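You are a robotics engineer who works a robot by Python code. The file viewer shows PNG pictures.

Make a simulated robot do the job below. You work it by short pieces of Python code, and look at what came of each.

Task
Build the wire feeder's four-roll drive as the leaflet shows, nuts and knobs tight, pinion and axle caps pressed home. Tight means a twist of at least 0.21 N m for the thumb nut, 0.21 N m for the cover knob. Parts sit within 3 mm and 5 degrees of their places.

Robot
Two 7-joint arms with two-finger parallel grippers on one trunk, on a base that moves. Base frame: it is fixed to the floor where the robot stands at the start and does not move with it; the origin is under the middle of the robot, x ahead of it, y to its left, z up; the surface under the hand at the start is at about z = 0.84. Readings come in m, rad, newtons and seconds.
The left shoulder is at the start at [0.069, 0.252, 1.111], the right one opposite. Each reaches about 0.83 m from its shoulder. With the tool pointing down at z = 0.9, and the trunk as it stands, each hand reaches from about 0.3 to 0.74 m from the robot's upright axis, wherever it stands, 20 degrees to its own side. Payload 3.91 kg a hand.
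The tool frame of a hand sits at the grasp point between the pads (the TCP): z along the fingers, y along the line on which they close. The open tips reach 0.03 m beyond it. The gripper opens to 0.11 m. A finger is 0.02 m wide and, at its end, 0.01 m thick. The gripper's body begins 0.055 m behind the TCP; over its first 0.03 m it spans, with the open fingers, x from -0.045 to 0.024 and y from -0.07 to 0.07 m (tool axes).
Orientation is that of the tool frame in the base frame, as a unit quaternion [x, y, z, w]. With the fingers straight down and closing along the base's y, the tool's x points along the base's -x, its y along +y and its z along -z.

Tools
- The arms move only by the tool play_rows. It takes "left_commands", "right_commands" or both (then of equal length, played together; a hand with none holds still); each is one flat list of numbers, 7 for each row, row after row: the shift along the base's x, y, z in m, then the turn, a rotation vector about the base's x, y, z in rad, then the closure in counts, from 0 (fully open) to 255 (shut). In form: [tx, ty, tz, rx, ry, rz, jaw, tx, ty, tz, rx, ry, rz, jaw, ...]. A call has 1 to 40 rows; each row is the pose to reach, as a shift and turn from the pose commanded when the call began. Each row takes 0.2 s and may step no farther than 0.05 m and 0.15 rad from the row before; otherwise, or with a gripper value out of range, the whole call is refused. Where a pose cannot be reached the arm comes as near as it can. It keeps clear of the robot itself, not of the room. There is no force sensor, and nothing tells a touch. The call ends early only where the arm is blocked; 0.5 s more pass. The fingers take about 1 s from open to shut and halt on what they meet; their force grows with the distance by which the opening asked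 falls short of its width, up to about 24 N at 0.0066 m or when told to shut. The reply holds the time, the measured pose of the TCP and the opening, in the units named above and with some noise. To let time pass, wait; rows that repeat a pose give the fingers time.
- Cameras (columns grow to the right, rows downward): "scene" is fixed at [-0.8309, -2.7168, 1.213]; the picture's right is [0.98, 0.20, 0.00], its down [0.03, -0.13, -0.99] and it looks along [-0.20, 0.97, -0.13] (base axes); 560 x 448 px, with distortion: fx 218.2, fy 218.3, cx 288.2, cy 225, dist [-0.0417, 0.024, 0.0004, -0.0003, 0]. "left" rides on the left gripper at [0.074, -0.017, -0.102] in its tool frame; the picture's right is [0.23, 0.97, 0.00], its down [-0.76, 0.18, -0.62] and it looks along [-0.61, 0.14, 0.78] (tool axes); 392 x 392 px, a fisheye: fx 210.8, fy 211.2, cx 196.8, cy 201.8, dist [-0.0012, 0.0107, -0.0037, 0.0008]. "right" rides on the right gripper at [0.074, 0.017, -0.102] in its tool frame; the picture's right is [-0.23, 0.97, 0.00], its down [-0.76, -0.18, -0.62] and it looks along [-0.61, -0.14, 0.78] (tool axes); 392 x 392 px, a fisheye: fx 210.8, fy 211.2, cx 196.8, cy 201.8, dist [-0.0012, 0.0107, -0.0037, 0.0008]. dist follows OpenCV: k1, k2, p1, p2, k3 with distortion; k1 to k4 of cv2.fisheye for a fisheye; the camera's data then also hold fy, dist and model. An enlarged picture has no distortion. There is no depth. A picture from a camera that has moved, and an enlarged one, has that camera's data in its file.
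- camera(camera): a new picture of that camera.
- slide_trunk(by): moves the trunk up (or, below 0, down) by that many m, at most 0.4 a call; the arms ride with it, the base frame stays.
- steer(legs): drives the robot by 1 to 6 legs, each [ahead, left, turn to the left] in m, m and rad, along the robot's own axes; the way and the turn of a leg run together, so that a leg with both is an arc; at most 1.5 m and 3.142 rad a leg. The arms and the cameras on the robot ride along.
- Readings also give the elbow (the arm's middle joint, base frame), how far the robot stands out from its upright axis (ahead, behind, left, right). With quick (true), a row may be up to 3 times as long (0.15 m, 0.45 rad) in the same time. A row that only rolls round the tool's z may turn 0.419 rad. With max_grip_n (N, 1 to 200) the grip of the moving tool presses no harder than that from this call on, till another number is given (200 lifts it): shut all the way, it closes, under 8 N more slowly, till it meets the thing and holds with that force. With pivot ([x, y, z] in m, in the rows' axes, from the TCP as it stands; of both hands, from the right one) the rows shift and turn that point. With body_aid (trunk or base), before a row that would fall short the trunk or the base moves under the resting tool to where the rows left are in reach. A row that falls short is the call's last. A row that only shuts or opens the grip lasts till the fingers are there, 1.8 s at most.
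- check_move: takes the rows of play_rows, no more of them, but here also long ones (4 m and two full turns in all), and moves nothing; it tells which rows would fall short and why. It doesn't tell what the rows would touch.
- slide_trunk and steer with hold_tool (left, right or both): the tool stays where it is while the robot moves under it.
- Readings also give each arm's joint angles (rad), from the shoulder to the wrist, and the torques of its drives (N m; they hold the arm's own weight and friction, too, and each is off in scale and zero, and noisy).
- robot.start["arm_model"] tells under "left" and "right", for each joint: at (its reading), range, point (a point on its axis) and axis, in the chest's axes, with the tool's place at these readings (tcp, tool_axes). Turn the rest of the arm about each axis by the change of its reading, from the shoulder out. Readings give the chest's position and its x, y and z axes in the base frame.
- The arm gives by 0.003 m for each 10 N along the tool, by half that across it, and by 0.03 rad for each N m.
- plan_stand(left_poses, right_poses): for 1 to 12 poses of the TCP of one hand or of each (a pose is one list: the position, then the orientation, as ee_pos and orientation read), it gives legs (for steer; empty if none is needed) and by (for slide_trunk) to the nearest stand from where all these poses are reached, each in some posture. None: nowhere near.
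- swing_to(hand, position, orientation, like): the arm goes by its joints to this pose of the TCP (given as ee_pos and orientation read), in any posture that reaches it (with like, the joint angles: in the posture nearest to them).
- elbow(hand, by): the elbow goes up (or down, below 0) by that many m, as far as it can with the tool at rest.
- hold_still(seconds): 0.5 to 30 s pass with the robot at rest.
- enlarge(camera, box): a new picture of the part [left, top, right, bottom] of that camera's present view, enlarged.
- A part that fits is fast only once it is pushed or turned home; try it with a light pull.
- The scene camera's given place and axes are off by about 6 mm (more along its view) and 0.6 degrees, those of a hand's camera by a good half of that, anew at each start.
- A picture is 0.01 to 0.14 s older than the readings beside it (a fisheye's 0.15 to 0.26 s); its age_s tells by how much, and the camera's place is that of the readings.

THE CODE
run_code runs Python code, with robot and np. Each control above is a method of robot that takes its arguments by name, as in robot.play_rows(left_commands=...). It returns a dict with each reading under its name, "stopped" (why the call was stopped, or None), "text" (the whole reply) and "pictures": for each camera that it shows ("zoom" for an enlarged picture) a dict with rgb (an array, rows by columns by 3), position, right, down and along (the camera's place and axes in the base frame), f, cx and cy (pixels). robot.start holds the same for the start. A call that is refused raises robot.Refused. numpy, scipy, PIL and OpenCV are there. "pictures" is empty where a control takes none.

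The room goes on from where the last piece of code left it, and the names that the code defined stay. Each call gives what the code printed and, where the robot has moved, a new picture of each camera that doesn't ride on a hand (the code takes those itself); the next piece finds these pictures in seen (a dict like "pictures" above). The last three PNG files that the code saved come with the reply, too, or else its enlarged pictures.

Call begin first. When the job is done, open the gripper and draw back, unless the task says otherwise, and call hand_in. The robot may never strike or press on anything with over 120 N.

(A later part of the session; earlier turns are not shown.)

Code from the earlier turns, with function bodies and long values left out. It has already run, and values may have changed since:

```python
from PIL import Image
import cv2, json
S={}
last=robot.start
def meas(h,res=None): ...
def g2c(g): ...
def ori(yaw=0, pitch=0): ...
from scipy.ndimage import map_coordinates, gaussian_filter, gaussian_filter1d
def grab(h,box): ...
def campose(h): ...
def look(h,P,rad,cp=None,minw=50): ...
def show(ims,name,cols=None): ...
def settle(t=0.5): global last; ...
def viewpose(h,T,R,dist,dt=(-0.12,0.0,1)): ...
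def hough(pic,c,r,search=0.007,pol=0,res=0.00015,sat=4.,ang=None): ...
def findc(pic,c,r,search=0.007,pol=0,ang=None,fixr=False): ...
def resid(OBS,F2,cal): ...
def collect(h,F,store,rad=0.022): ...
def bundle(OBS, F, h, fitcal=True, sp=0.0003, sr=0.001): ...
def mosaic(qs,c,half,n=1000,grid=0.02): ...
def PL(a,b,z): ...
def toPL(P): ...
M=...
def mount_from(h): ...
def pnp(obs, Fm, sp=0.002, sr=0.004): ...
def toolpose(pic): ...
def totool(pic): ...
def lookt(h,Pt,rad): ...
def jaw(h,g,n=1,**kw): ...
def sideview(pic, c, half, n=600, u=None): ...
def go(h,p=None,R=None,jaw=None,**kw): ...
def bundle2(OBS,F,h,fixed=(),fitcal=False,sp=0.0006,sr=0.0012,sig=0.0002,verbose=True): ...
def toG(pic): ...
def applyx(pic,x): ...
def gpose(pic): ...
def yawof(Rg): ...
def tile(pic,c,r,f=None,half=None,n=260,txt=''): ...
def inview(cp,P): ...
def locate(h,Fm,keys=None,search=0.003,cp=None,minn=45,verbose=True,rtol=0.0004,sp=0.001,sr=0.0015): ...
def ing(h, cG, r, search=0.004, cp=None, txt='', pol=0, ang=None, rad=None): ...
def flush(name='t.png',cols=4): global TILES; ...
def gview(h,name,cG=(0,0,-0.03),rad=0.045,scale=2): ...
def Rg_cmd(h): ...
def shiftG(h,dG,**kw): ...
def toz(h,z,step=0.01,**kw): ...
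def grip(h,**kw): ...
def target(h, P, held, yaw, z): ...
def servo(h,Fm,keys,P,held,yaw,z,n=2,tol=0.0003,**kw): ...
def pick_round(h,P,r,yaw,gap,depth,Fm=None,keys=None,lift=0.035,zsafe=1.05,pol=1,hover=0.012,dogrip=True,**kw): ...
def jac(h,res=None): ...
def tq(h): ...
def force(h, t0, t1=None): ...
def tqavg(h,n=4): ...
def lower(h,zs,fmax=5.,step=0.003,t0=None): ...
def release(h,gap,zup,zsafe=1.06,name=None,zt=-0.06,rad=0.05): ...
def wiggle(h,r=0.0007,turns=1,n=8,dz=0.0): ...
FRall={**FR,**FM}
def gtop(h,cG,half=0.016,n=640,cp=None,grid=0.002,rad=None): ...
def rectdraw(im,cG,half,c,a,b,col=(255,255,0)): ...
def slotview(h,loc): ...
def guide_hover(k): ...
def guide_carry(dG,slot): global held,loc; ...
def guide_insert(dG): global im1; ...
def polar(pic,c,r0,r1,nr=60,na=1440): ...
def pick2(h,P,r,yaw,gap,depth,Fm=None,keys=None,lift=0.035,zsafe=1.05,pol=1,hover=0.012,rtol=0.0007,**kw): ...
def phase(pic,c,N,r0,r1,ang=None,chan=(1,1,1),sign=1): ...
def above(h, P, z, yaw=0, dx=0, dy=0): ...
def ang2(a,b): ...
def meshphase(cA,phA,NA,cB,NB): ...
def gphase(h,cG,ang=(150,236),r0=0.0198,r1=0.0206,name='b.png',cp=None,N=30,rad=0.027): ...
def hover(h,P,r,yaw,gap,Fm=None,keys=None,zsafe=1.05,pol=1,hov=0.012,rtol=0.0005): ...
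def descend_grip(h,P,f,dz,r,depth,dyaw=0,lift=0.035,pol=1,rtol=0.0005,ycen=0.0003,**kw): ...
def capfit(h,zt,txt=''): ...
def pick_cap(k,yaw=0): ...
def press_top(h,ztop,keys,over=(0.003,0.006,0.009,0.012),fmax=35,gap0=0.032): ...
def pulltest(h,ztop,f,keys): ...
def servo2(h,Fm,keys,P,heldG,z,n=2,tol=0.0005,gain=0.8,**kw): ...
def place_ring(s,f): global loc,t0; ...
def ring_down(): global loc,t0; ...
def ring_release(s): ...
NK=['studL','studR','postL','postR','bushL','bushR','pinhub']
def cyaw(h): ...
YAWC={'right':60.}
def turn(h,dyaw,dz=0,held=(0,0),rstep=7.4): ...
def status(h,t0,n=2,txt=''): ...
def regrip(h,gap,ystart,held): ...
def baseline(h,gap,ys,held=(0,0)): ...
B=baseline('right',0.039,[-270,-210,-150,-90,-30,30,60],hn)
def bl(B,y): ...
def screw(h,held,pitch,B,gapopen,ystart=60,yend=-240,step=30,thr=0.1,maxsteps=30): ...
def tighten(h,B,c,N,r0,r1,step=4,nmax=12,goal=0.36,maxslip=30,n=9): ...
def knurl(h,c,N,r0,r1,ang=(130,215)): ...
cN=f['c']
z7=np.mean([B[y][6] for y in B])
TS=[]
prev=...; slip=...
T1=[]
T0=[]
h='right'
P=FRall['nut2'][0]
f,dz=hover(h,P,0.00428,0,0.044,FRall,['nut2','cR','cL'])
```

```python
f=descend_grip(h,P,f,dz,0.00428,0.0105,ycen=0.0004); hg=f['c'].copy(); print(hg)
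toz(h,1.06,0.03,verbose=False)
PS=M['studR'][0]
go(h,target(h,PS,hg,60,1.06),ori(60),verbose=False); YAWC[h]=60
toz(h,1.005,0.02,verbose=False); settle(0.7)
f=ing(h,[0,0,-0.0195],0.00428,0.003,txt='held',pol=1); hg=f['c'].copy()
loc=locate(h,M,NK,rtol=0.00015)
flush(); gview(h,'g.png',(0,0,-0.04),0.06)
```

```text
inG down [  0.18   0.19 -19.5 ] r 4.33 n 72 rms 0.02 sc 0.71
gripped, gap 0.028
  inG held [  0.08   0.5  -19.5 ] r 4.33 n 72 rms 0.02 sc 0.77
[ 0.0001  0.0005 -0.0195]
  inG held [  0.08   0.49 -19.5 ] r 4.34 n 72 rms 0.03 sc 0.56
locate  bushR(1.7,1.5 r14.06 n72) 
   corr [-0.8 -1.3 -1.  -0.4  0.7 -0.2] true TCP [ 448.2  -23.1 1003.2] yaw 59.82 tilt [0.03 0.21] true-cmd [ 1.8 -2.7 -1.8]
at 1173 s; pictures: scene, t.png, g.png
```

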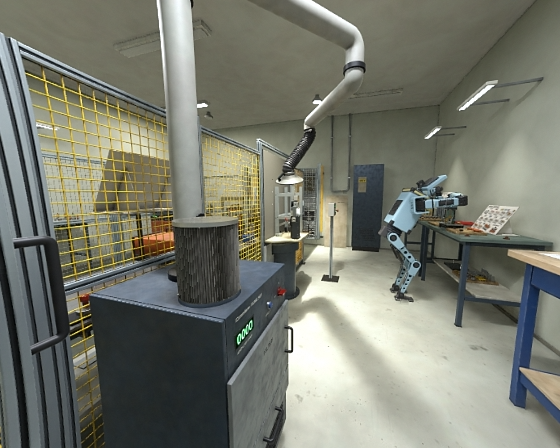

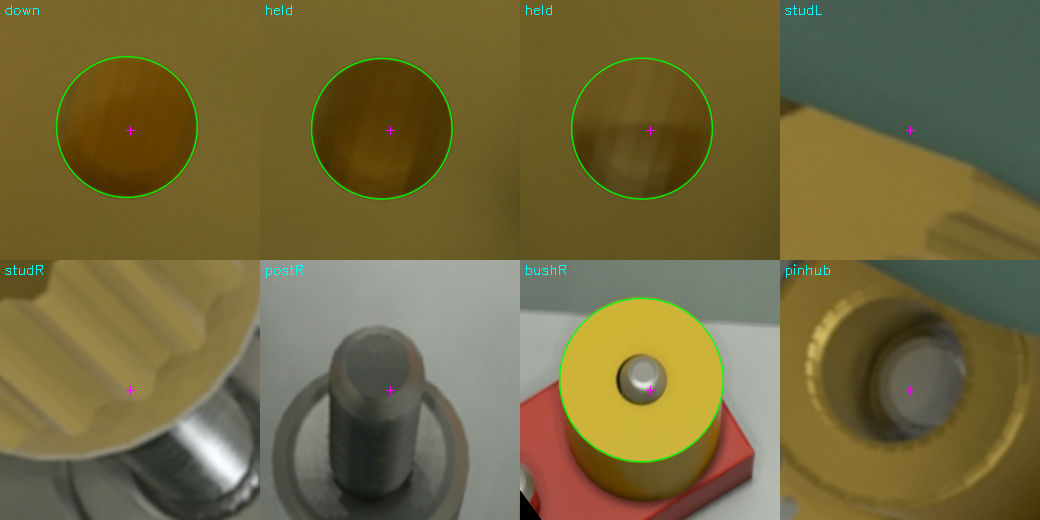

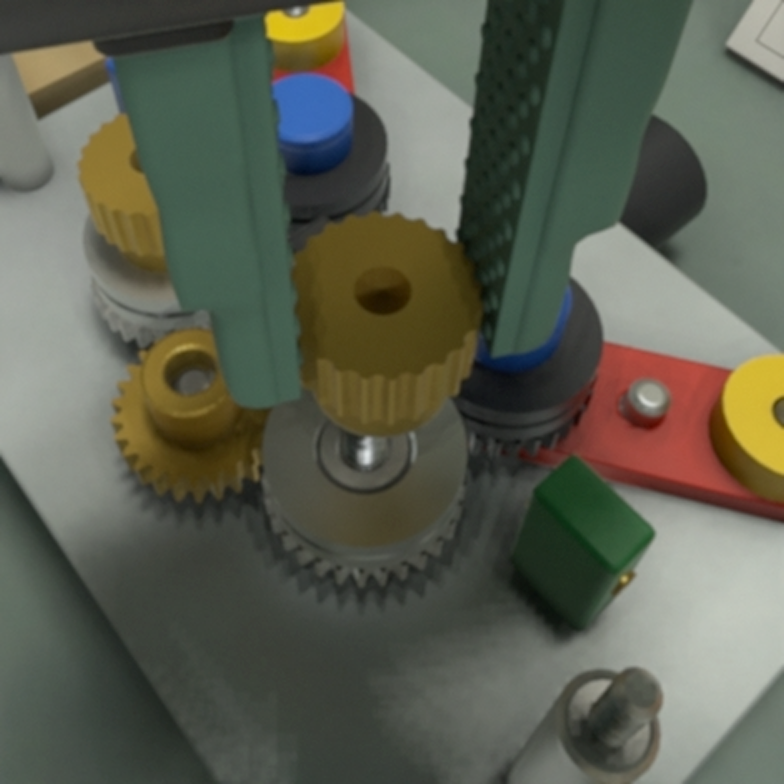

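```python
B={}
for y in [60,30,-30,-90,-150,-210,-250]:
    if y!=YAWC[h]: turn(h,y-YAWC[h],0,(0,0),rstep=8.4)
    B[y]=tqavg(h,3); TILES=[]
    print(y,np.round((meas(h)[0]-S[h]['p'])*1000,1))
    loc=locate(h,M,NK,rtol=0.0002,search=0.0035)
TILES=[]
turn(h,30-YAWC[h],0,(0,0),rstep=8.4); settle(0.7)
loc=locate(h,M,NK,rtol=0.0002,search=0.0035)
flush(); gview(h,'g.png',(0,0,-0.04),0.06)
```

```text
60 [ 0.9 -0.5 -0.2]
locate  bushR(1.6,1.5 r14.06 n72) pinhub(1.8,1.6 r5.71 n58) 
   corr [-1.5 -1.6  0.1 -0.3  0.5  1.5] true TCP [ 447.3  -23.1 1004.3] yaw 59.94 tilt [0.02 0.21] true-cmd [ 0.8 -2.7 -0.7]
30 [-1.1 -1.5 -0.5]
locate  postL(0.2,1.5 r2.01 n58) postR(0.2,0.5 r2.03 n53) bushL(0.9,1.3 r14.08 n64) bushR(0.1,1.4 r14.02 n71) 
   corr [-0.2  0.2  0.2 -5.2  0.6 -1.6] true TCP [ 446.9  -22.  1004.4] yaw 30.05 tilt [0.18 0.46] true-cmd [ 0.4 -1.6 -0.6]
-30 [-0.8 -1.4 -0.3]
locate  postL(-1.3,-0.1 r2.01 n48) postR(-1.3,-0.7 r1.98 n60) bushL(-0.9,-0.4 r14.03 n72) bushR(-1.5,0.1 r14.01 n67) pinhub(-1.4,-0.4 r5.91 n61) 
   corr [ 1.2  1.2 -0.5 -4.6 -1.2 -0.5] true TCP [ 447.1  -21.3 1004.3] yaw -29.72 tilt [0.32 0.37] true-cmd [ 0.6 -0.9 -0.7]
-90 [ 1.5 -1.8 -0.9]
locate  studL(-0.0,0.7 r3.02 n72) bushL(0.6,0.9 r14.05 n67) bushR(0.0,1.1 r13.99 n68) 
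   corr [ 0.   0.3 -0.5 -6.3  1.3  0.8] true TCP [ 447.4  -21.1 1004.7] yaw -89.76 tilt [0.11 0.25] true-cmd [ 0.9 -0.7 -0.3]
-150 [ 1.5 -1.7 -0.6]
locate  postL(-0.2,0.2 r1.95 n59) postR(0.1,0.2 r1.96 n69) bushL(0.1,0.1 r14.00 n72) bushR(-0.4,1.0 r13.92 n69) 
   corr [-0.2  0.5  0.4 -4.  -2.6  1.4] true TCP [ 447.7  -21.3 1004.4] yaw -149.72 tilt [-0.18 -0.01] true-cmd [ 1.2 -0.9 -0.6]
-210 [ 0.1 -2.   0.3]
locate  postR(-0.7,0.5 r1.95 n67) bushL(-0.1,0.9 r14.05 n72) bushR(-0.9,1.1 r14.00 n68) 
   corr [ 0.8  0.   0.4 -3.9 -0.2  3. ] true TCP [ 448.7  -21.4 1004.7] yaw 150.21 tilt [-0.11  0.12] true-cmd [ 2.2 -1.  -0.3]
-250 [ 1.1 -0.9 -0.1]
locate  postR(0.9,0.6 r2.07 n59) bushL(1.2,0.0 r13.95 n72) bushR(0.4,1.0 r13.92 n69) 
   corr [ 0.1 -0.4  2.1 -4.4  5.   2.8] true TCP [ 448.1  -21.9 1005.6] yaw 110.33 tilt [0.14 0.24] true-cmd [ 1.6 -1.5  0.6]
locate  postL(0.5,1.2 r1.99 n56) postR(0.4,-0.3 r2.06 n53) bushL(1.2,0.7 r14.08 n72) bushR(0.4,0.5 r14.04 n71) 
   corr [-0.3  0.8 -0.2 -5.   0.1 -0.9] true TCP [ 447.   -22.1 1005.2] yaw 29.91 tilt [0.16 0.25] true-cmd [ 0.5 -1.7  0.2]
at 1202 s; pictures: scene, t.png, g.png
```

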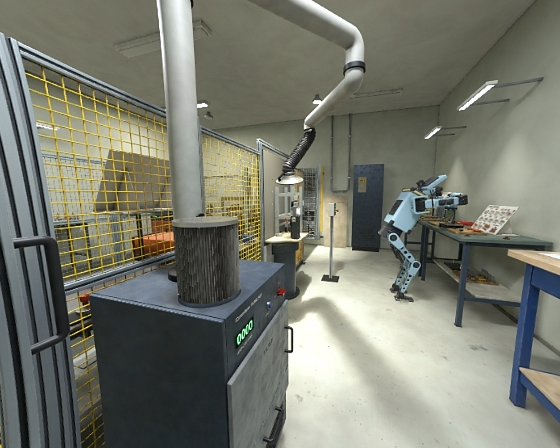

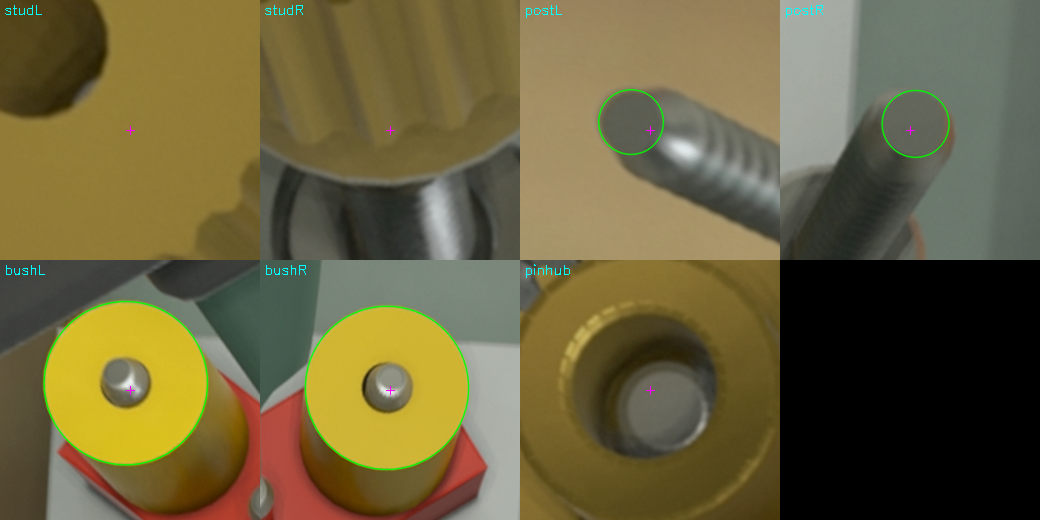

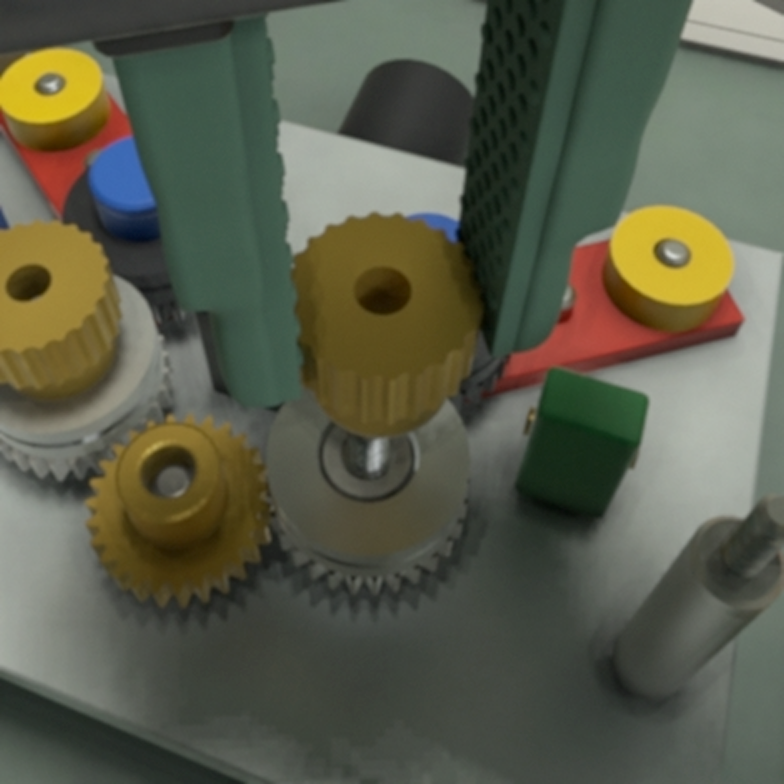

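```python
K4=['postL','postR','bushL','bushR','pinhub']
loc=servo2(h,M,K4,PS,hg,0.995,n=3,tol=0.0004,rtol=0.0002); TILES=[]
if np.hypot(*loc['need'][:2])<0.0007:
    t0=tqavg(h,3)
    lower(h,[0.991,0.988,0.985,0.982,0.980,0.978,0.977],fmax=4.,t0=t0)
    f=ing(h,[0,0,-0.0195],0.00428,0.003,txt='held',pol=1)
    loc=locate(h,M,K4,rtol=0.0002)
flush(); gview(h,'g.png',(0,0,-0.035),0.045)
```

```text
locate  postL(0.4,1.2 r2.00 n57) postR(0.4,-0.3 r2.04 n56) bushL(1.1,0.8 r14.07 n71) bushR(0.4,0.6 r14.03 n71) 
   corr [-0.3  0.8 -0.2 -5.   0.2 -1.3] true TCP [ 447.1  -22.1 1005.2] yaw 29.87 tilt [0.17 0.25] true-cmd [ 0.6 -1.7  0.2]
   need mm [ -0.78   1.63 -10.22]
locate  postL(0.4,0.7 r1.96 n62) postR(0.6,0.9 r2.00 n54) bushR(0.4,1.5 r13.99 n71) 
   corr [-0.8 -0.2  0.6 -3.5  0.4 -3.3] true TCP [446.3 -20.7 996.5] yaw 29.76 tilt [0.11 0.23] true-cmd [ 0.5 -1.6 -0.3]
   need mm [-0.02  0.24 -1.52]
locate  postL(0.3,1.9 r2.01 n61) postR(0.2,0.2 r2.01 n55) bushR(0.2,1.1 r14.07 n72) 
   corr [-0.1  0.4 -0.5 -5.2 -0.5 -3.3] true TCP [446.3 -20.6 995.2] yaw 29.74 tilt [0.15 0.28] true-cmd [ 0.5 -1.7 -0.4]
   need mm [-0.02  0.18 -0.16]
  z 991.0  err [ 1.2 -2.  -0.5] F [ 0.4  0.8 -0.5] gap 0.028
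  z 988.0  err [ 1.4 -1.3 -0.3] F [-0.3  0.3  0.2] gap 0.028
  z 985.0  err [ 1.  -1.7  0.1] F [ 0.5  0.9 -0.4] gap 0.028
  z 982.0  err [ 1.2 -0.6  0.2] F [ 0.   0.7 -0.1] gap 0.028
  z 980.0  err [-0.1 -0.3  0. ] F [-0.7  0.7 -0.2] gap 0.028
  z 978.0  err [ 0.8 -1.1  0. ] F [-1.4  0.1  0.4] gap 0.028
  z 977.0  err [ 0.7 -1.1  1. ] F [ 0.1 -0.3  3.6] gap 0.028
  inG held [ -0.06   0.52 -19.5 ] r 4.33 n 72 rms 0.02 sc 0.74
locate  postL(0.3,-0.4 r2.02 n62) postR(0.5,0.7 r1.98 n55) bushR(0.2,1.2 r13.94 n72) 
   corr [-1.1  0.2  1.  -3.2 -0.  -3.4] true TCP [445.8 -20.5 977.7] yaw 29.75 tilt [0.1  0.16] true-cmd [-0.  -1.6  0.7]
at 1214 s; pictures: scene, t.png, g.png
```

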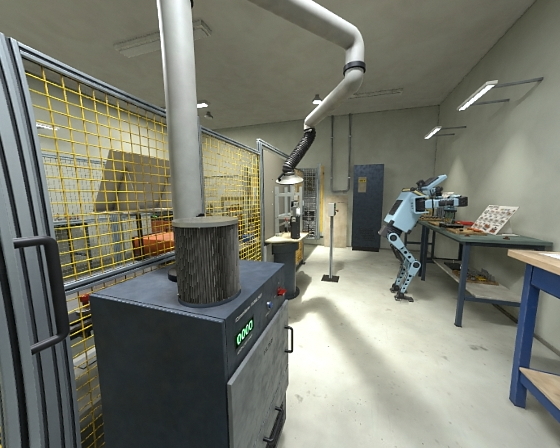

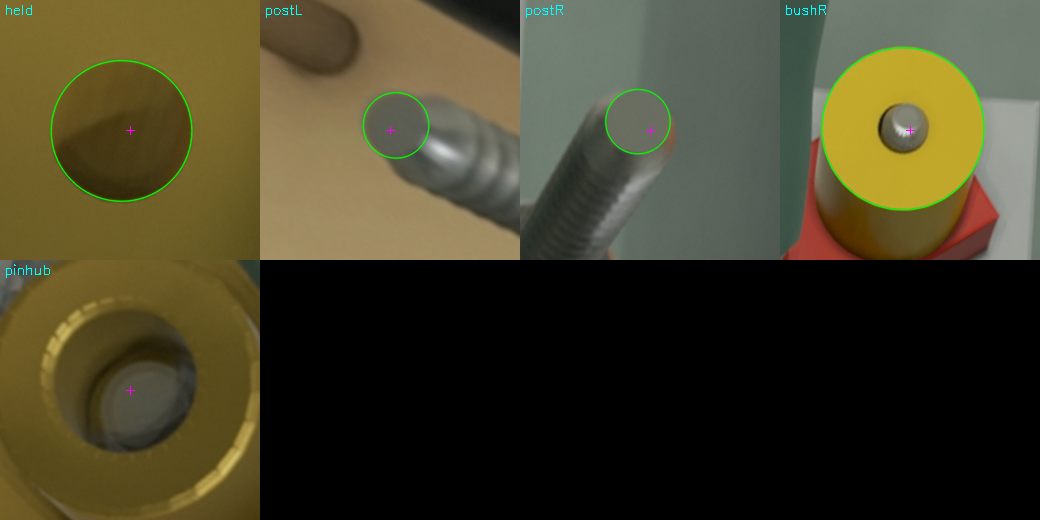

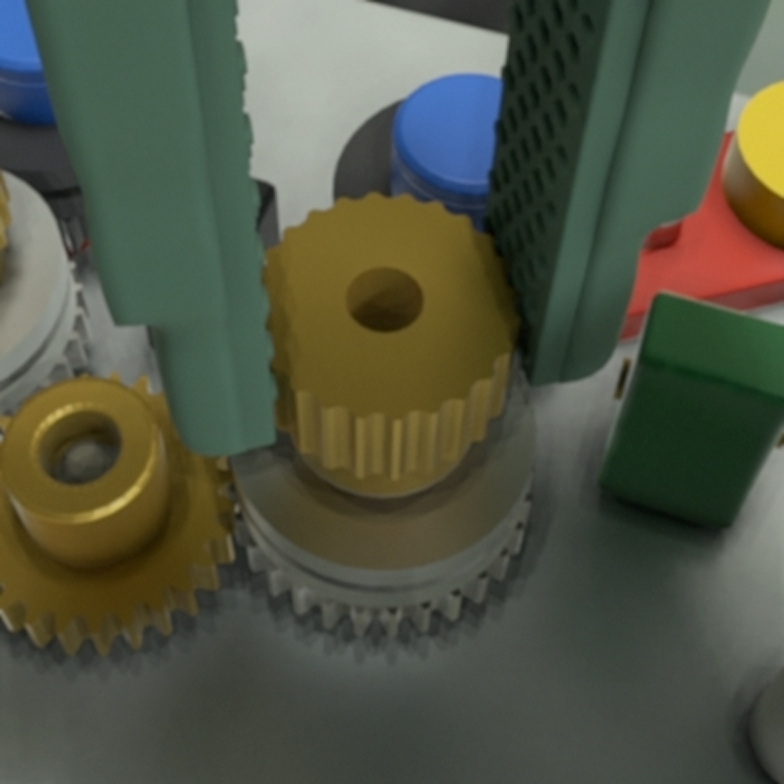

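```python
T=[]
for i in range(12):
    turn(h,-5,-0.00125*5/360); T.append(tq(h)[6])
print('free-running immediate',np.round(T,2),np.mean(T))
r=screw(h,(0,0),0.00125,B,0.039,maxsteps=16); print(r)
f=ing(h,[0,0,-0.0195],0.00428,0.003,txt='held',pol=1); loc=locate(h,M,K4,rtol=0.0002)
flush(); gview(h,'g.png',(0,0,-0.035),0.045)
```

```text
free-running immediate [ 0.02  0.04  0.01  0.03  0.02  0.02  0.02 -0.03  0.06 -0.01  0.03 -0.01] 0.016666666666666666
 yaw -60 zcmd 976.7 err [ 0.6 -1.3  0.9] F [-0.2 -0.3  3.5] tq7 0.043 yawerr 0.10 gap 0.028
 yaw -90 zcmd 977.2 err [ 0.6 -1.3  0.3] F [-1.7 -1.   1.9] tq7 0.060 yawerr -0.16 gap 0.028
 yaw -120 zcmd 977.1 err [ 0.8 -1.7  0.4] F [-1.2 -1.2  1. ] tq7 0.086 yawerr -0.25 gap 0.028
 yaw -150 zcmd 977.0 err [ 0.8 -1.6  0.4] F [-1.2 -1.9  0.6] tq7 0.050 yawerr -0.20 gap 0.028
 yaw -180 zcmd 976.9 err [ 0.7 -1.5  0.4] F [-0.7 -1.9  1.1] tq7 0.063 yawerr -0.00 gap 0.028
 yaw -210 zcmd 976.8 err [ 0.8 -1.5  0.4] F [-0.7  0.6  0.5] tq7 0.050 yawerr -0.02 gap 0.028
 yaw -240 zcmd 976.7 err [ 0.8 -1.4  0.4] F [ 0.5 -1.5 -0.5] tq7 0.083 yawerr -0.16 gap 0.028
gripped, gap 0.0279
 yaw 30 zcmd 976.6 err [-0.2 -0.8 -1. ] F [0.7 0.2 0.3] tq7 0.050 yawerr 0.13 gap 0.0279
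 yaw 0 zcmd 976.5 err [-0.2 -1.  -1. ] F [-1.6 -0.8  0.8] tq7 -0.010 yawerr -0.11 gap 0.0279
 yaw -30 zcmd 976.4 err [-0.3 -1.2 -1. ] F [-1.8 -0.4  0.8] tq7 0.060 yawerr -0.38 gap 0.0279
 yaw -60 zcmd 976.2 err [-0.4 -1.8 -0.9] F [-2.6 -0.8  0.7] tq7 0.050 yawerr -0.41 gap 0.0279
 yaw -90 zcmd 976.1 err [-0.7 -1.8 -0.9] F [-2.  -1.1  1.4] tq7 0.070 yawerr -0.32 gap 0.0279
 yaw -120 zcmd 976.0 err [-0.9 -1.7 -0.9] F [-1.4 -1.   0.9] tq7 0.070 yawerr -0.25 gap 0.0279
 yaw -150 zcmd 975.9 err [-1.  -1.5 -0.9] F [-0.9 -1.3  0.3] tq7 0.056 yawerr -0.34 gap 0.0279
 yaw -180 zcmd 975.8 err [-0.6 -1.4  0.1] F [-0.9 -1.8  0. ] tq7 0.070 yawerr -0.11 gap 0.0279
 yaw -210 zcmd 975.7 err [-0.5 -1.2  0.1] F [-0.5  1.3  0. ] tq7 0.053 yawerr -0.27 gap 0.0279
False
  inG held [ -0.18   0.46 -19.5 ] r 4.34 n 42 rms 0.06 sc 0.25
locate  postR(-0.8,0.6 r1.97 n70) bushL(0.2,2.5 r14.14 n72) bushR(-0.3,1.5 r14.06 n68) 
   corr [ 0.2 -0.3 -0.6 -4.9 -0.5  1.2] true TCP [446.3 -19.9 975.3] yaw 150.08 tilt [-0.25  0.26] true-cmd [ 0.5 -1.  -0.4]
at 1267 s; pictures: scene, t.png, g.png
```

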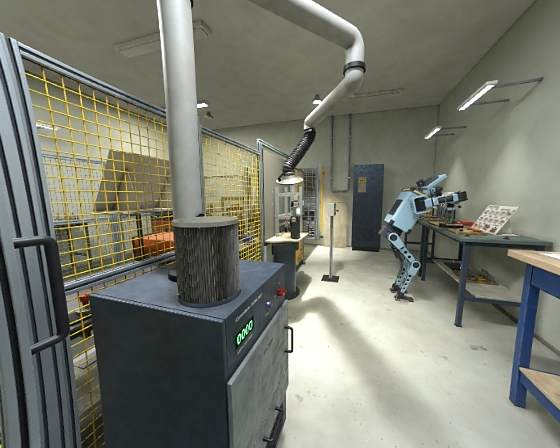

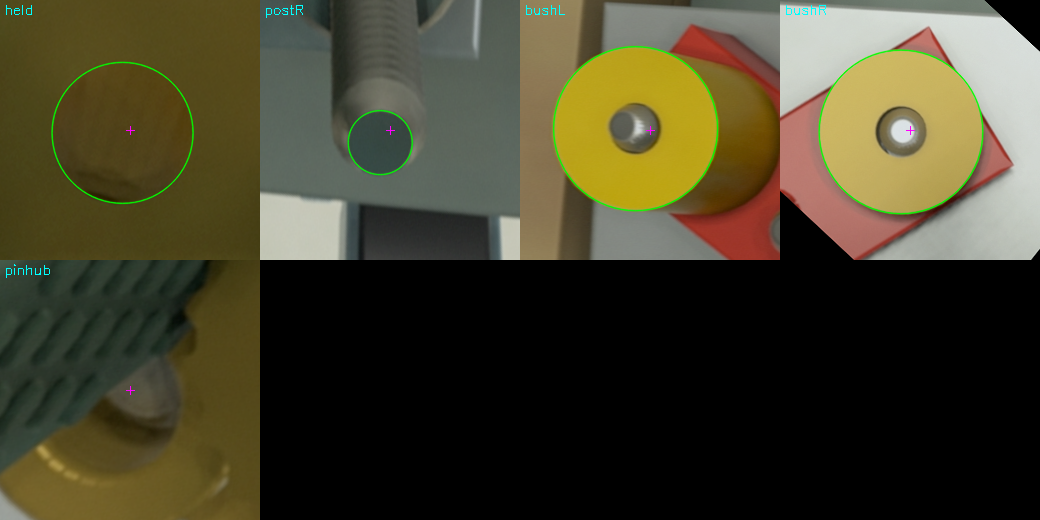

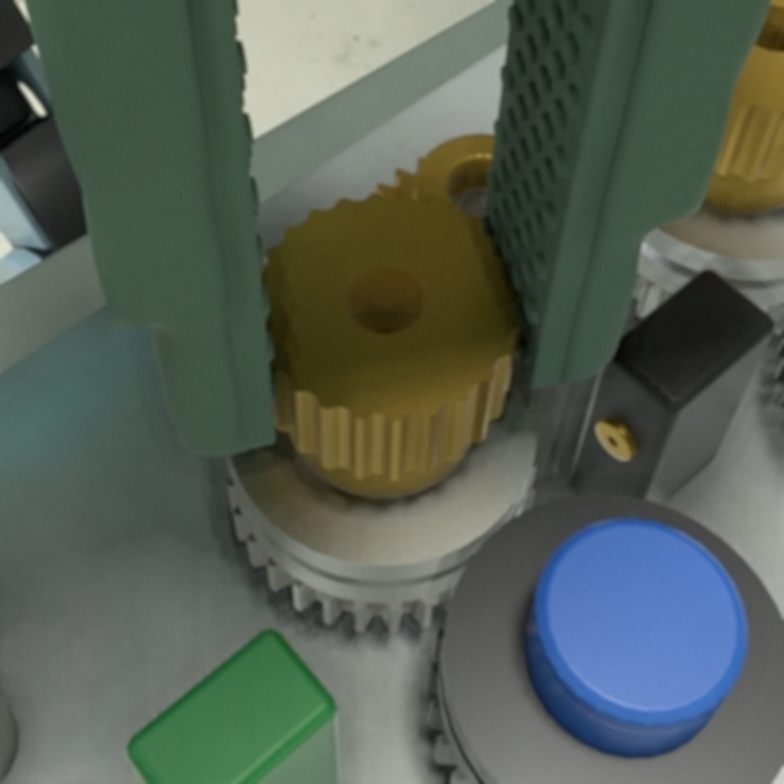

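```python
r=screw(h,(0,0),0.00125,B,0.039,maxsteps=20,thr=0.12); print(r)
f=ing(h,[0,0,-0.0195],0.00428,0.003,txt='held',pol=1); loc=locate(h,M,K4,rtol=0.0002)
TILES=[]; gview(h,'g.png',(0,0,-0.035),0.045)
```

```text
yaw -240 zcmd 975.6 err [-0.3 -1.1  0.1] F [-0.   1.2 -1.6] tq7 0.056 yawerr -0.00 gap 0.0279
gripped, gap 0.0279
 yaw 30 zcmd 975.5 err [ 0.1 -0.8  0.5] F [-1.7 -0.6  0.5] tq7 0.066 yawerr -0.09 gap 0.0279
 yaw 0 zcmd 975.4 err [ 0.1 -0.8  0.5] F [-2.1 -0.8  0.4] tq7 0.050 yawerr -0.11 gap 0.0279
 yaw -30 zcmd 975.3 err [ 0.1 -0.8  0.5] F [-2.4 -1.   0.2] tq7 0.083 yawerr 0.09 gap 0.0279
 yaw -60 zcmd 975.2 err [ 0.1 -0.8  0.5] F [-2.2 -0.5  1.1] tq7 0.053 yawerr -0.10 gap 0.0279
 yaw -90 zcmd 975.1 err [-0.  -0.9  0.5] F [-2.6 -0.8  0.5] tq7 0.050 yawerr -0.08 gap 0.0279
 yaw -120 zcmd 975.0 err [-0.3 -1.8  0.2] F [-1.3 -1.2  0.5] tq7 0.063 yawerr -0.10 gap 0.0279
 yaw -150 zcmd 974.9 err [-0.3 -1.7  0.2] F [-1.  -1.3 -0.1] tq7 0.076 yawerr 0.13 gap 0.0279
 yaw -180 zcmd 974.8 err [-0.3 -1.6  0.2] F [-1.5 -1.2  0.2] tq7 0.070 yawerr -0.23 gap 0.0279
 yaw -210 zcmd 974.7 err [-0.3 -1.6  0.2] F [-1.  -1.6  0.2] tq7 0.060 yawerr -0.13 gap 0.0279
 yaw -240 zcmd 974.6 err [-0.2 -1.6  0.2] F [-0.4 -0.9 -0.6] tq7 0.050 yawerr -0.16 gap 0.0279
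gripped, gap 0.0279
 yaw 30 zcmd 974.5 err [ 1.  -0.6 -0.7] F [ 0.2 -0.1  0.4] tq7 -0.000 yawerr -0.09 gap 0.0279
 yaw 0 zcmd 974.4 err [ 1.1 -0.8 -0.7] F [1.4 0.3 0.7] tq7 0.046 yawerr -0.23 gap 0.0279
 yaw -30 zcmd 974.3 err [ 1.  -1.  -0.7] F [0.7 0.1 0.4] tq7 -0.017 yawerr -0.02 gap 0.0279
 yaw -60 zcmd 974.2 err [-0.4 -1.2  0.1] F [-1.8 -0.9  1.3] tq7 0.063 yawerr -0.00 gap 0.0279
 yaw -90 zcmd 974.1 err [-0.6 -1.2  0.1] F [-1.5 -1.   1. ] tq7 0.086 yawerr -0.32 gap 0.0279
 yaw -120 zcmd 974.0 err [-0.8 -1.2  0.1] F [-0.6 -1.1  0.7] tq7 0.130 yawerr -0.16 gap 0.0279
True
  inG held [ -0.32   0.51 -19.5 ] r 4.32 n 72 rms 0.03 sc 0.71
locate  bushR(-1.1,0.6 r13.99 n72) 
   corr [ 1.1 -0.7 -0.2 -0.  -0.3  0.2] true TCP [446.1 -20.5 974. ] yaw -120.02 tilt [ 0.12 -0.14] true-cmd [ 0.3 -1.6  0. ]
at 1326 s; pictures: scene, g.png
```

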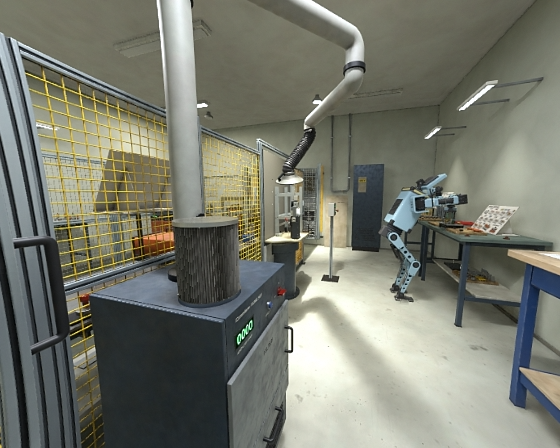

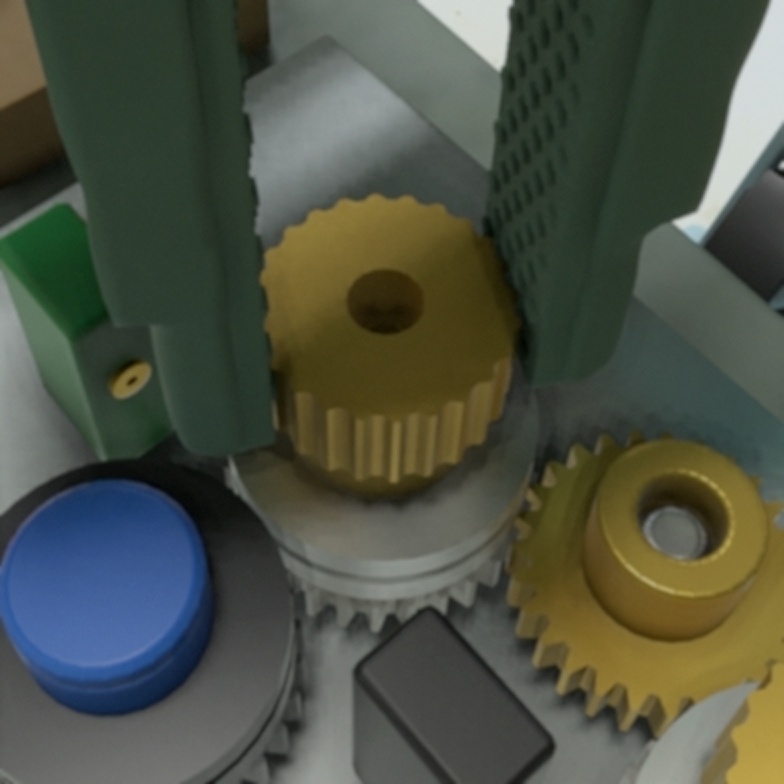

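```python
T=[];G=[]
for i in range(24):
    turn(h,-5,0); T.append(tq(h)[6]); G.append(last['right_finger_gap'])
print(np.round(T,2)); print(G, YAWC)
status(h,bl(B,YAWC[h]))
gview(h,'g.png',(0,0,-0.035),0.045)
```

```text
[0.14 0.19 0.16 0.2  0.15 0.22 0.2  0.29 0.19 0.29 0.3  0.32 0.35 0.36 0.4  0.38 0.44 0.43 0.46 0.52 0.45 0.37 0.21 0.19]
[0.0279, 0.0279, 0.0279, 0.0279, 0.0279, 0.0279, 0.0279, 0.0279, 0.0279, 0.0279, 0.0279, 0.0279, 0.0279, 0.0279, 0.028, 0.028, 0.028, 0.0279, 0.028, 0.028, 0.028, 0.0283, 0.0288, 0.0289] {'right': -240}
 yaw -240 zcmd 974.0 err [ 0.7 -0.7  0. ] F [ 0.4 -1.6 -0.4] tq7 0.173 yawerr 0.16 gap 0.0286
at 1339 s; pictures: scene, g.png
```

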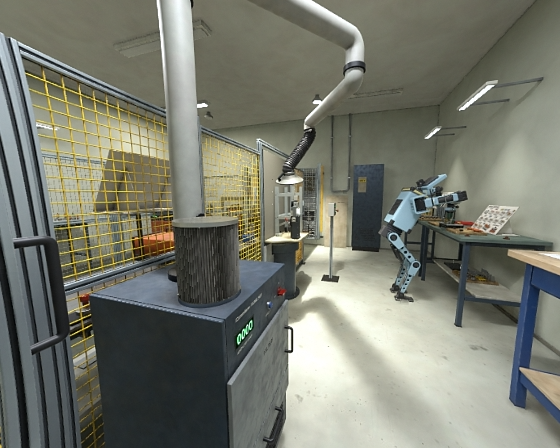

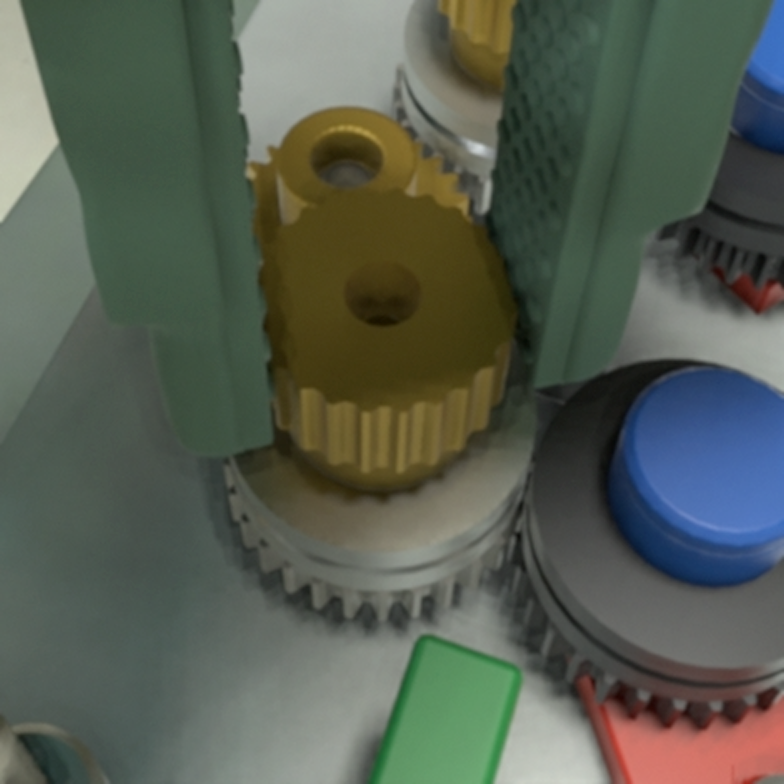

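```python
jaw(h,0.039,2,verbose=False); toz(h,1.02,0.01,verbose=False); settle(0.5)
im1=gview(h,None,(0,0,-0.07),0.09,2)
toz(h,1.07,0.03,verbose=False)
turn(h,-95.8-YAWC[h],0,rstep=8.4)
CC=(FRall['cL'][0]+FRall['cR'][0])/2; print(CC)
go(h,[CC[0],CC[1],1.07],ori(-95.8),g2c(0.075),verbose=False)
toz(h,0.985,0.03,verbose=False); settle(0.7)
loc=locate(h,FRall,['cL','cR'],search=0.004)
flush()
im2=gview(h,None,(0,0,-0.1),0.16,2)
show([im1,im2],'g.png',2)
```

```text
[ 0.5403 -0.2897  0.8831]
locate  cL(-0.2,0.0 r3.41 n72) cR(-0.3,-0.2 r3.38 n72) 
   corr [ 0.2 -0.  -0.3  0.  -0.1  0.4] true TCP [ 540.2 -289.6  985.2] yaw -95.52 tilt [0.14 0.1 ] true-cmd [-0.1  0.1  0.2]
at 1351 s; pictures: scene, t.png, g.png
```

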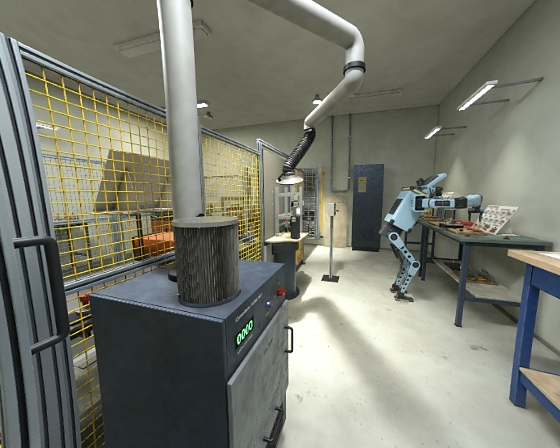

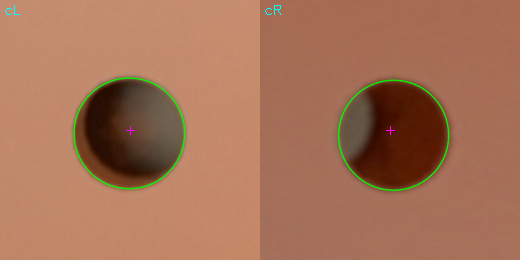

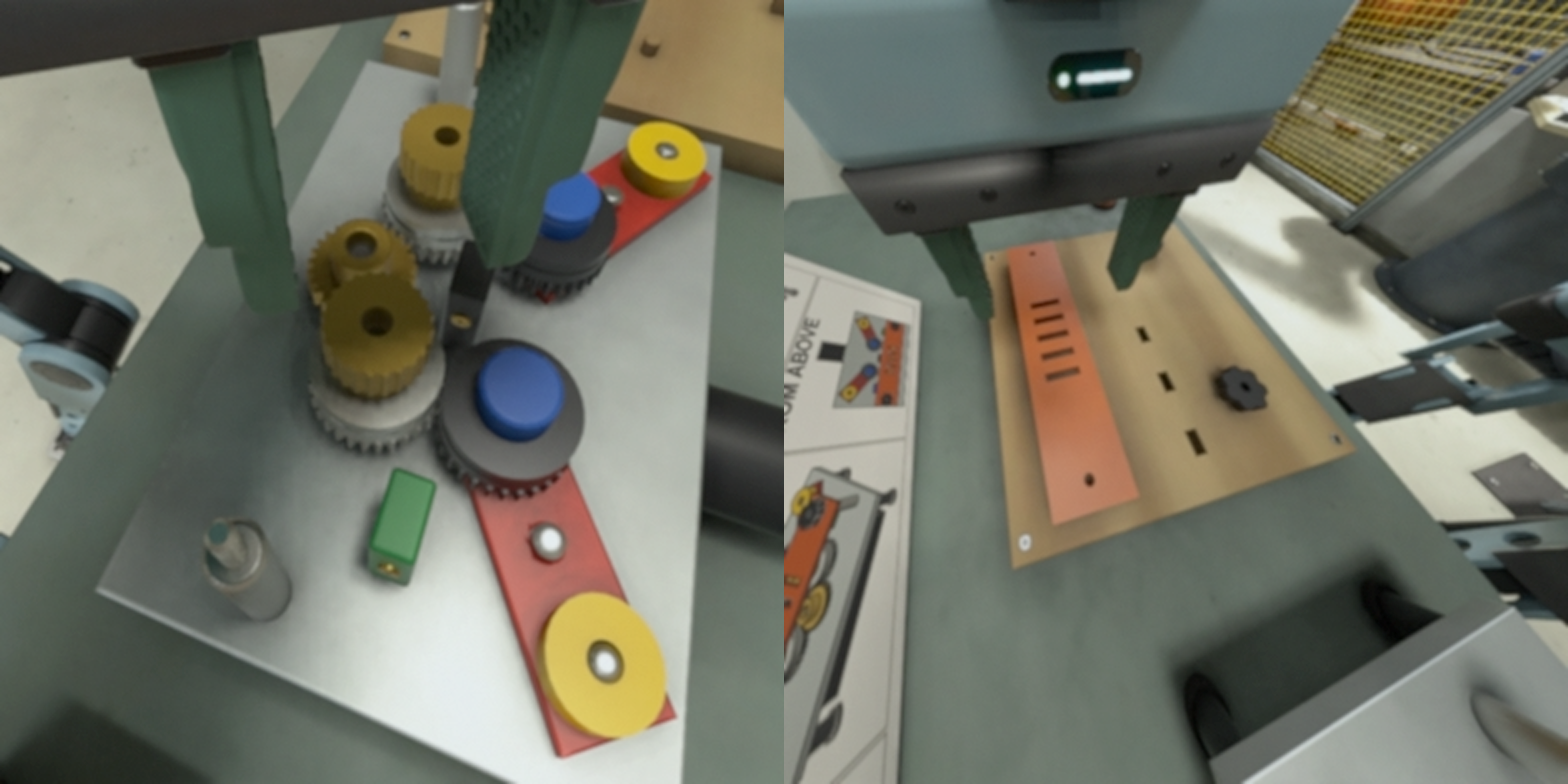

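```python
cp=campose(h); qs=[]
for c in [FRall['cL'][0],CC+(FRall['cL'][0]-CC)/2,CC,CC+(FRall['cR'][0]-CC)/2,FRall['cR'][0]]:
    q=look(h,c,0.045,cp); qs.append(applyx(q,loc['x']))
im=mosaic(qs,np.array([CC[0],CC[1],0.883]),0.125,1000,0.01); Image.fromarray(im.astype(np.uint8)).save('a.png')
q=grab(h,[320,170,392,260]); im=cv2.resize(np.ascontiguousarray(np.rot90(q['rgb'],1)).astype(np.uint8),None,fx=2,fy=2,interpolation=cv2.INTER_CUBIC); Image.fromarray(im).save('b.png')
```

```text
at 1351 s; pictures: a.png, b.png
```

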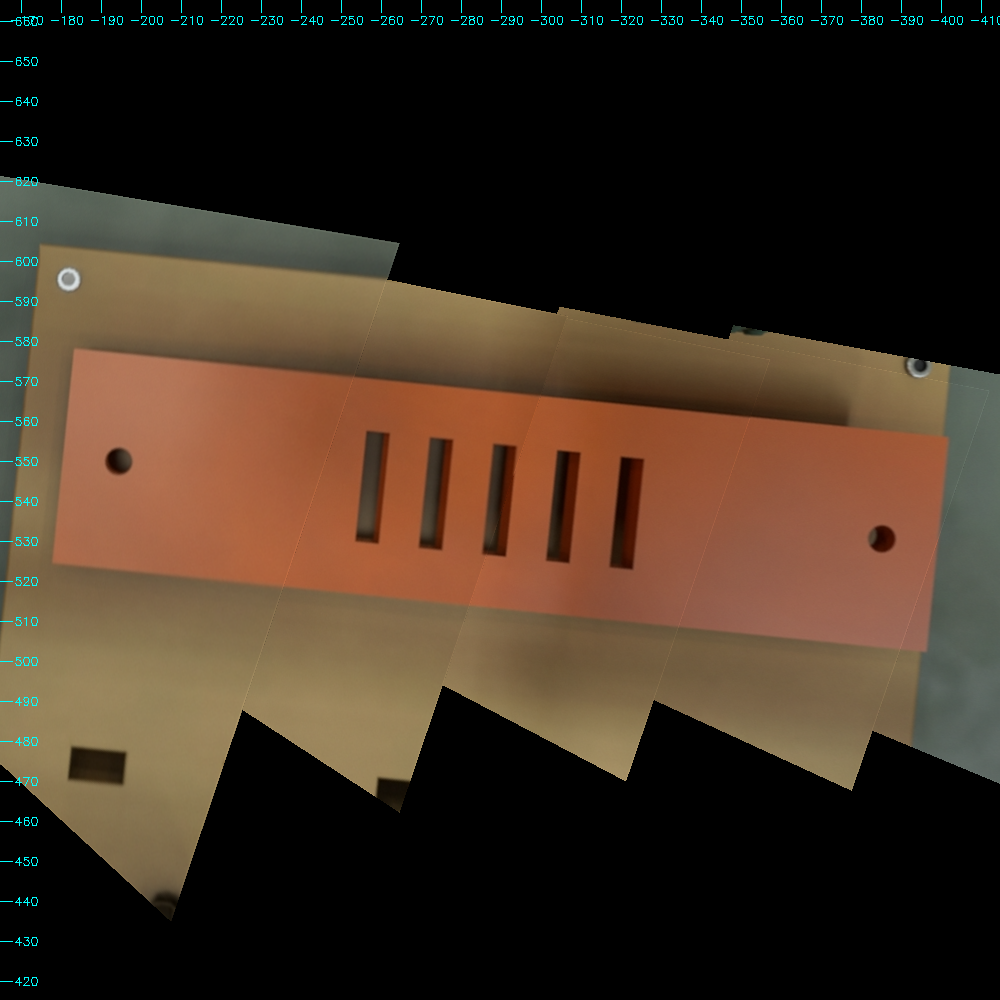

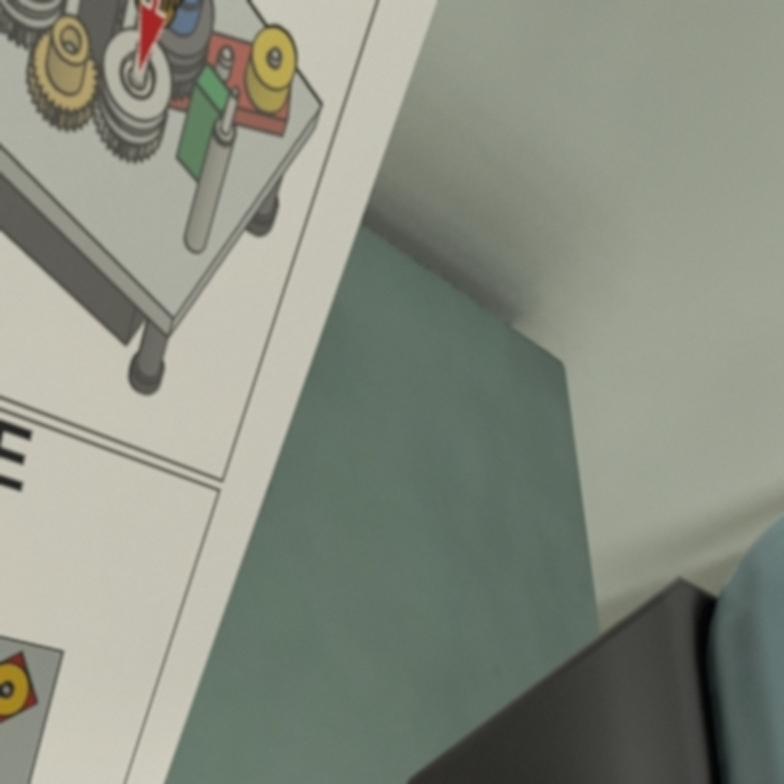

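```python
toz(h,0.93,0.02,verbose=False); settle(0.7)
loc=locate(h,FRall,['cL','cR'],search=0.004)
dyaw=-95.82-yawof(loc['R']); d=CC-loc['p']; d[2]=0; print(dyaw,d)
go(h,S[h]['p']+d*0.8,verbose=False)
toz(h,0.9005,0.008,verbose=False); settle(0.7)
loc=locate(h,FRall,['cL','cR'],search=0.004)
f=ing(h,[-0.0957,0,0.883-0.9005],0.00337,0.004,txt='near hole')
flush(); gview(h,'g.png',(0,0,-0.02),0.075)
```

```text
locate  cL(0.6,0.9 r3.41 n72) 
   corr [-0.7 -0.7 -0.6 -0.2  0.2  0.1] true TCP [ 540.2 -290.1  930.1] yaw -95.42 tilt [0.19 0.13] true-cmd [-0.1 -0.4  0.1]
-0.39549990610122165 [0.0001 0.0004 0.    ]
locate  cL(0.5,0.3 r3.44 n72) 
   corr [-0.6 -0.1 -0.8 -0.1  0.1  0. ] true TCP [ 540.5 -290.   900.3] yaw -95.54 tilt [ 0.15 -0.01] true-cmd [ 0.1 -0.7 -0.2]
  inG near hole [-96.04   0.22 -17.5 ] r 3.42 n 72 rms 0.02 sc 0.89
at 1355 s; pictures: scene, t.png, g.png
```

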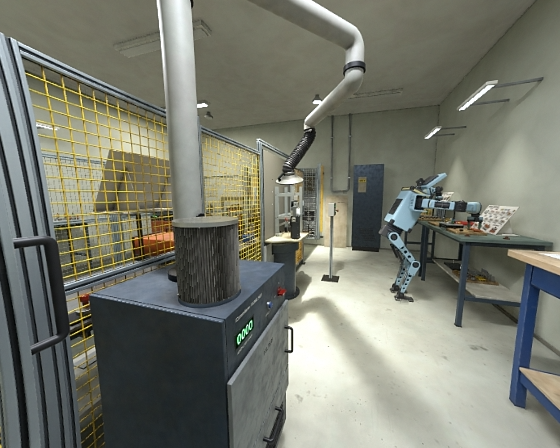

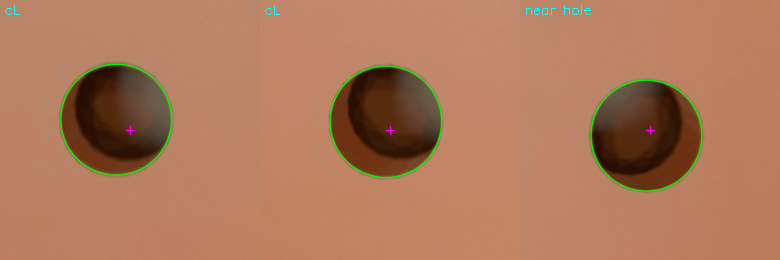

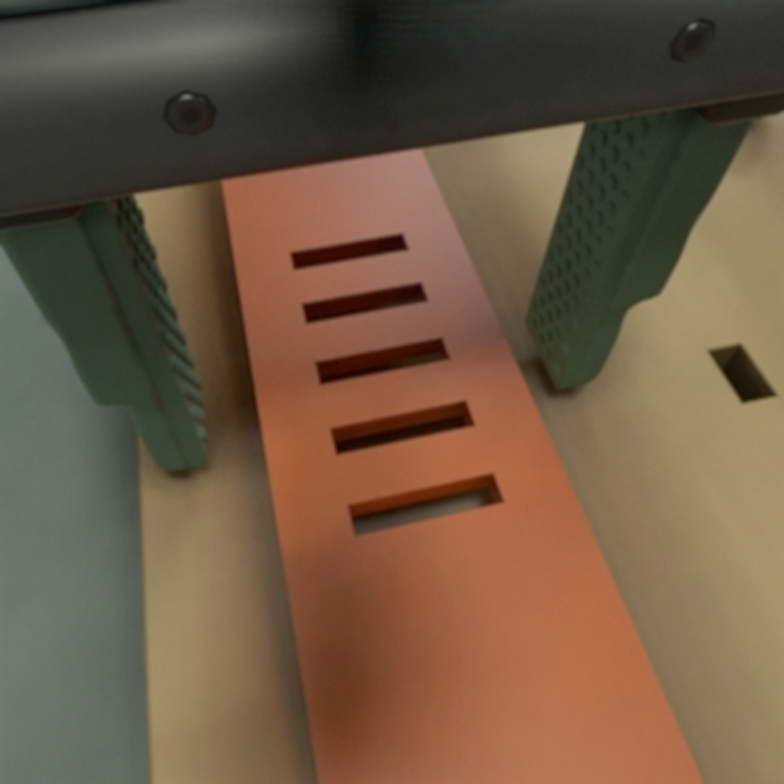

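```python
t0=tqavg(h,3)
grip(h)
f=ing(h,[-0.0957,0,-0.0175],0.00337,0.004,txt='gripped')
toz(h,0.905,0.002,verbose=False); t1=tqavg(h,2); print('F',np.round(force(h,t0,t1),2))
f=ing(h,[-0.0957,0,-0.0175],0.00337,0.004,txt='lifted 4')
toz(h,0.94,0.008,verbose=False); settle(0.7)
f=ing(h,[-0.0957,0,-0.0175],0.00337,0.004,txt='lifted')
flush(); 
im,q=gtop(h,[-0.03,0,-0.0175],0.09,900,grid=0.01); Image.fromarray(im).save('a.png')
gview(h,'g.png',(-0.03,0,-0.02),0.11)
```

```text
gripped, gap 0.0537
  inG gripped [-96.07   0.91 -17.5 ] r 3.42 n 72 rms 0.02 sc 0.90
F [-0.18 -0.17 -1.62  0.05 -0.04 -0.01]
  inG lifted 4 [-96.07   0.91 -17.5 ] r 3.42 n 72 rms 0.02 sc 0.90
  inG lifted [-96.07   0.93 -17.5 ] r 3.43 n 72 rms 0.02 sc 0.85
at 1362 s; pictures: scene, t.png, a.png, g.png
```

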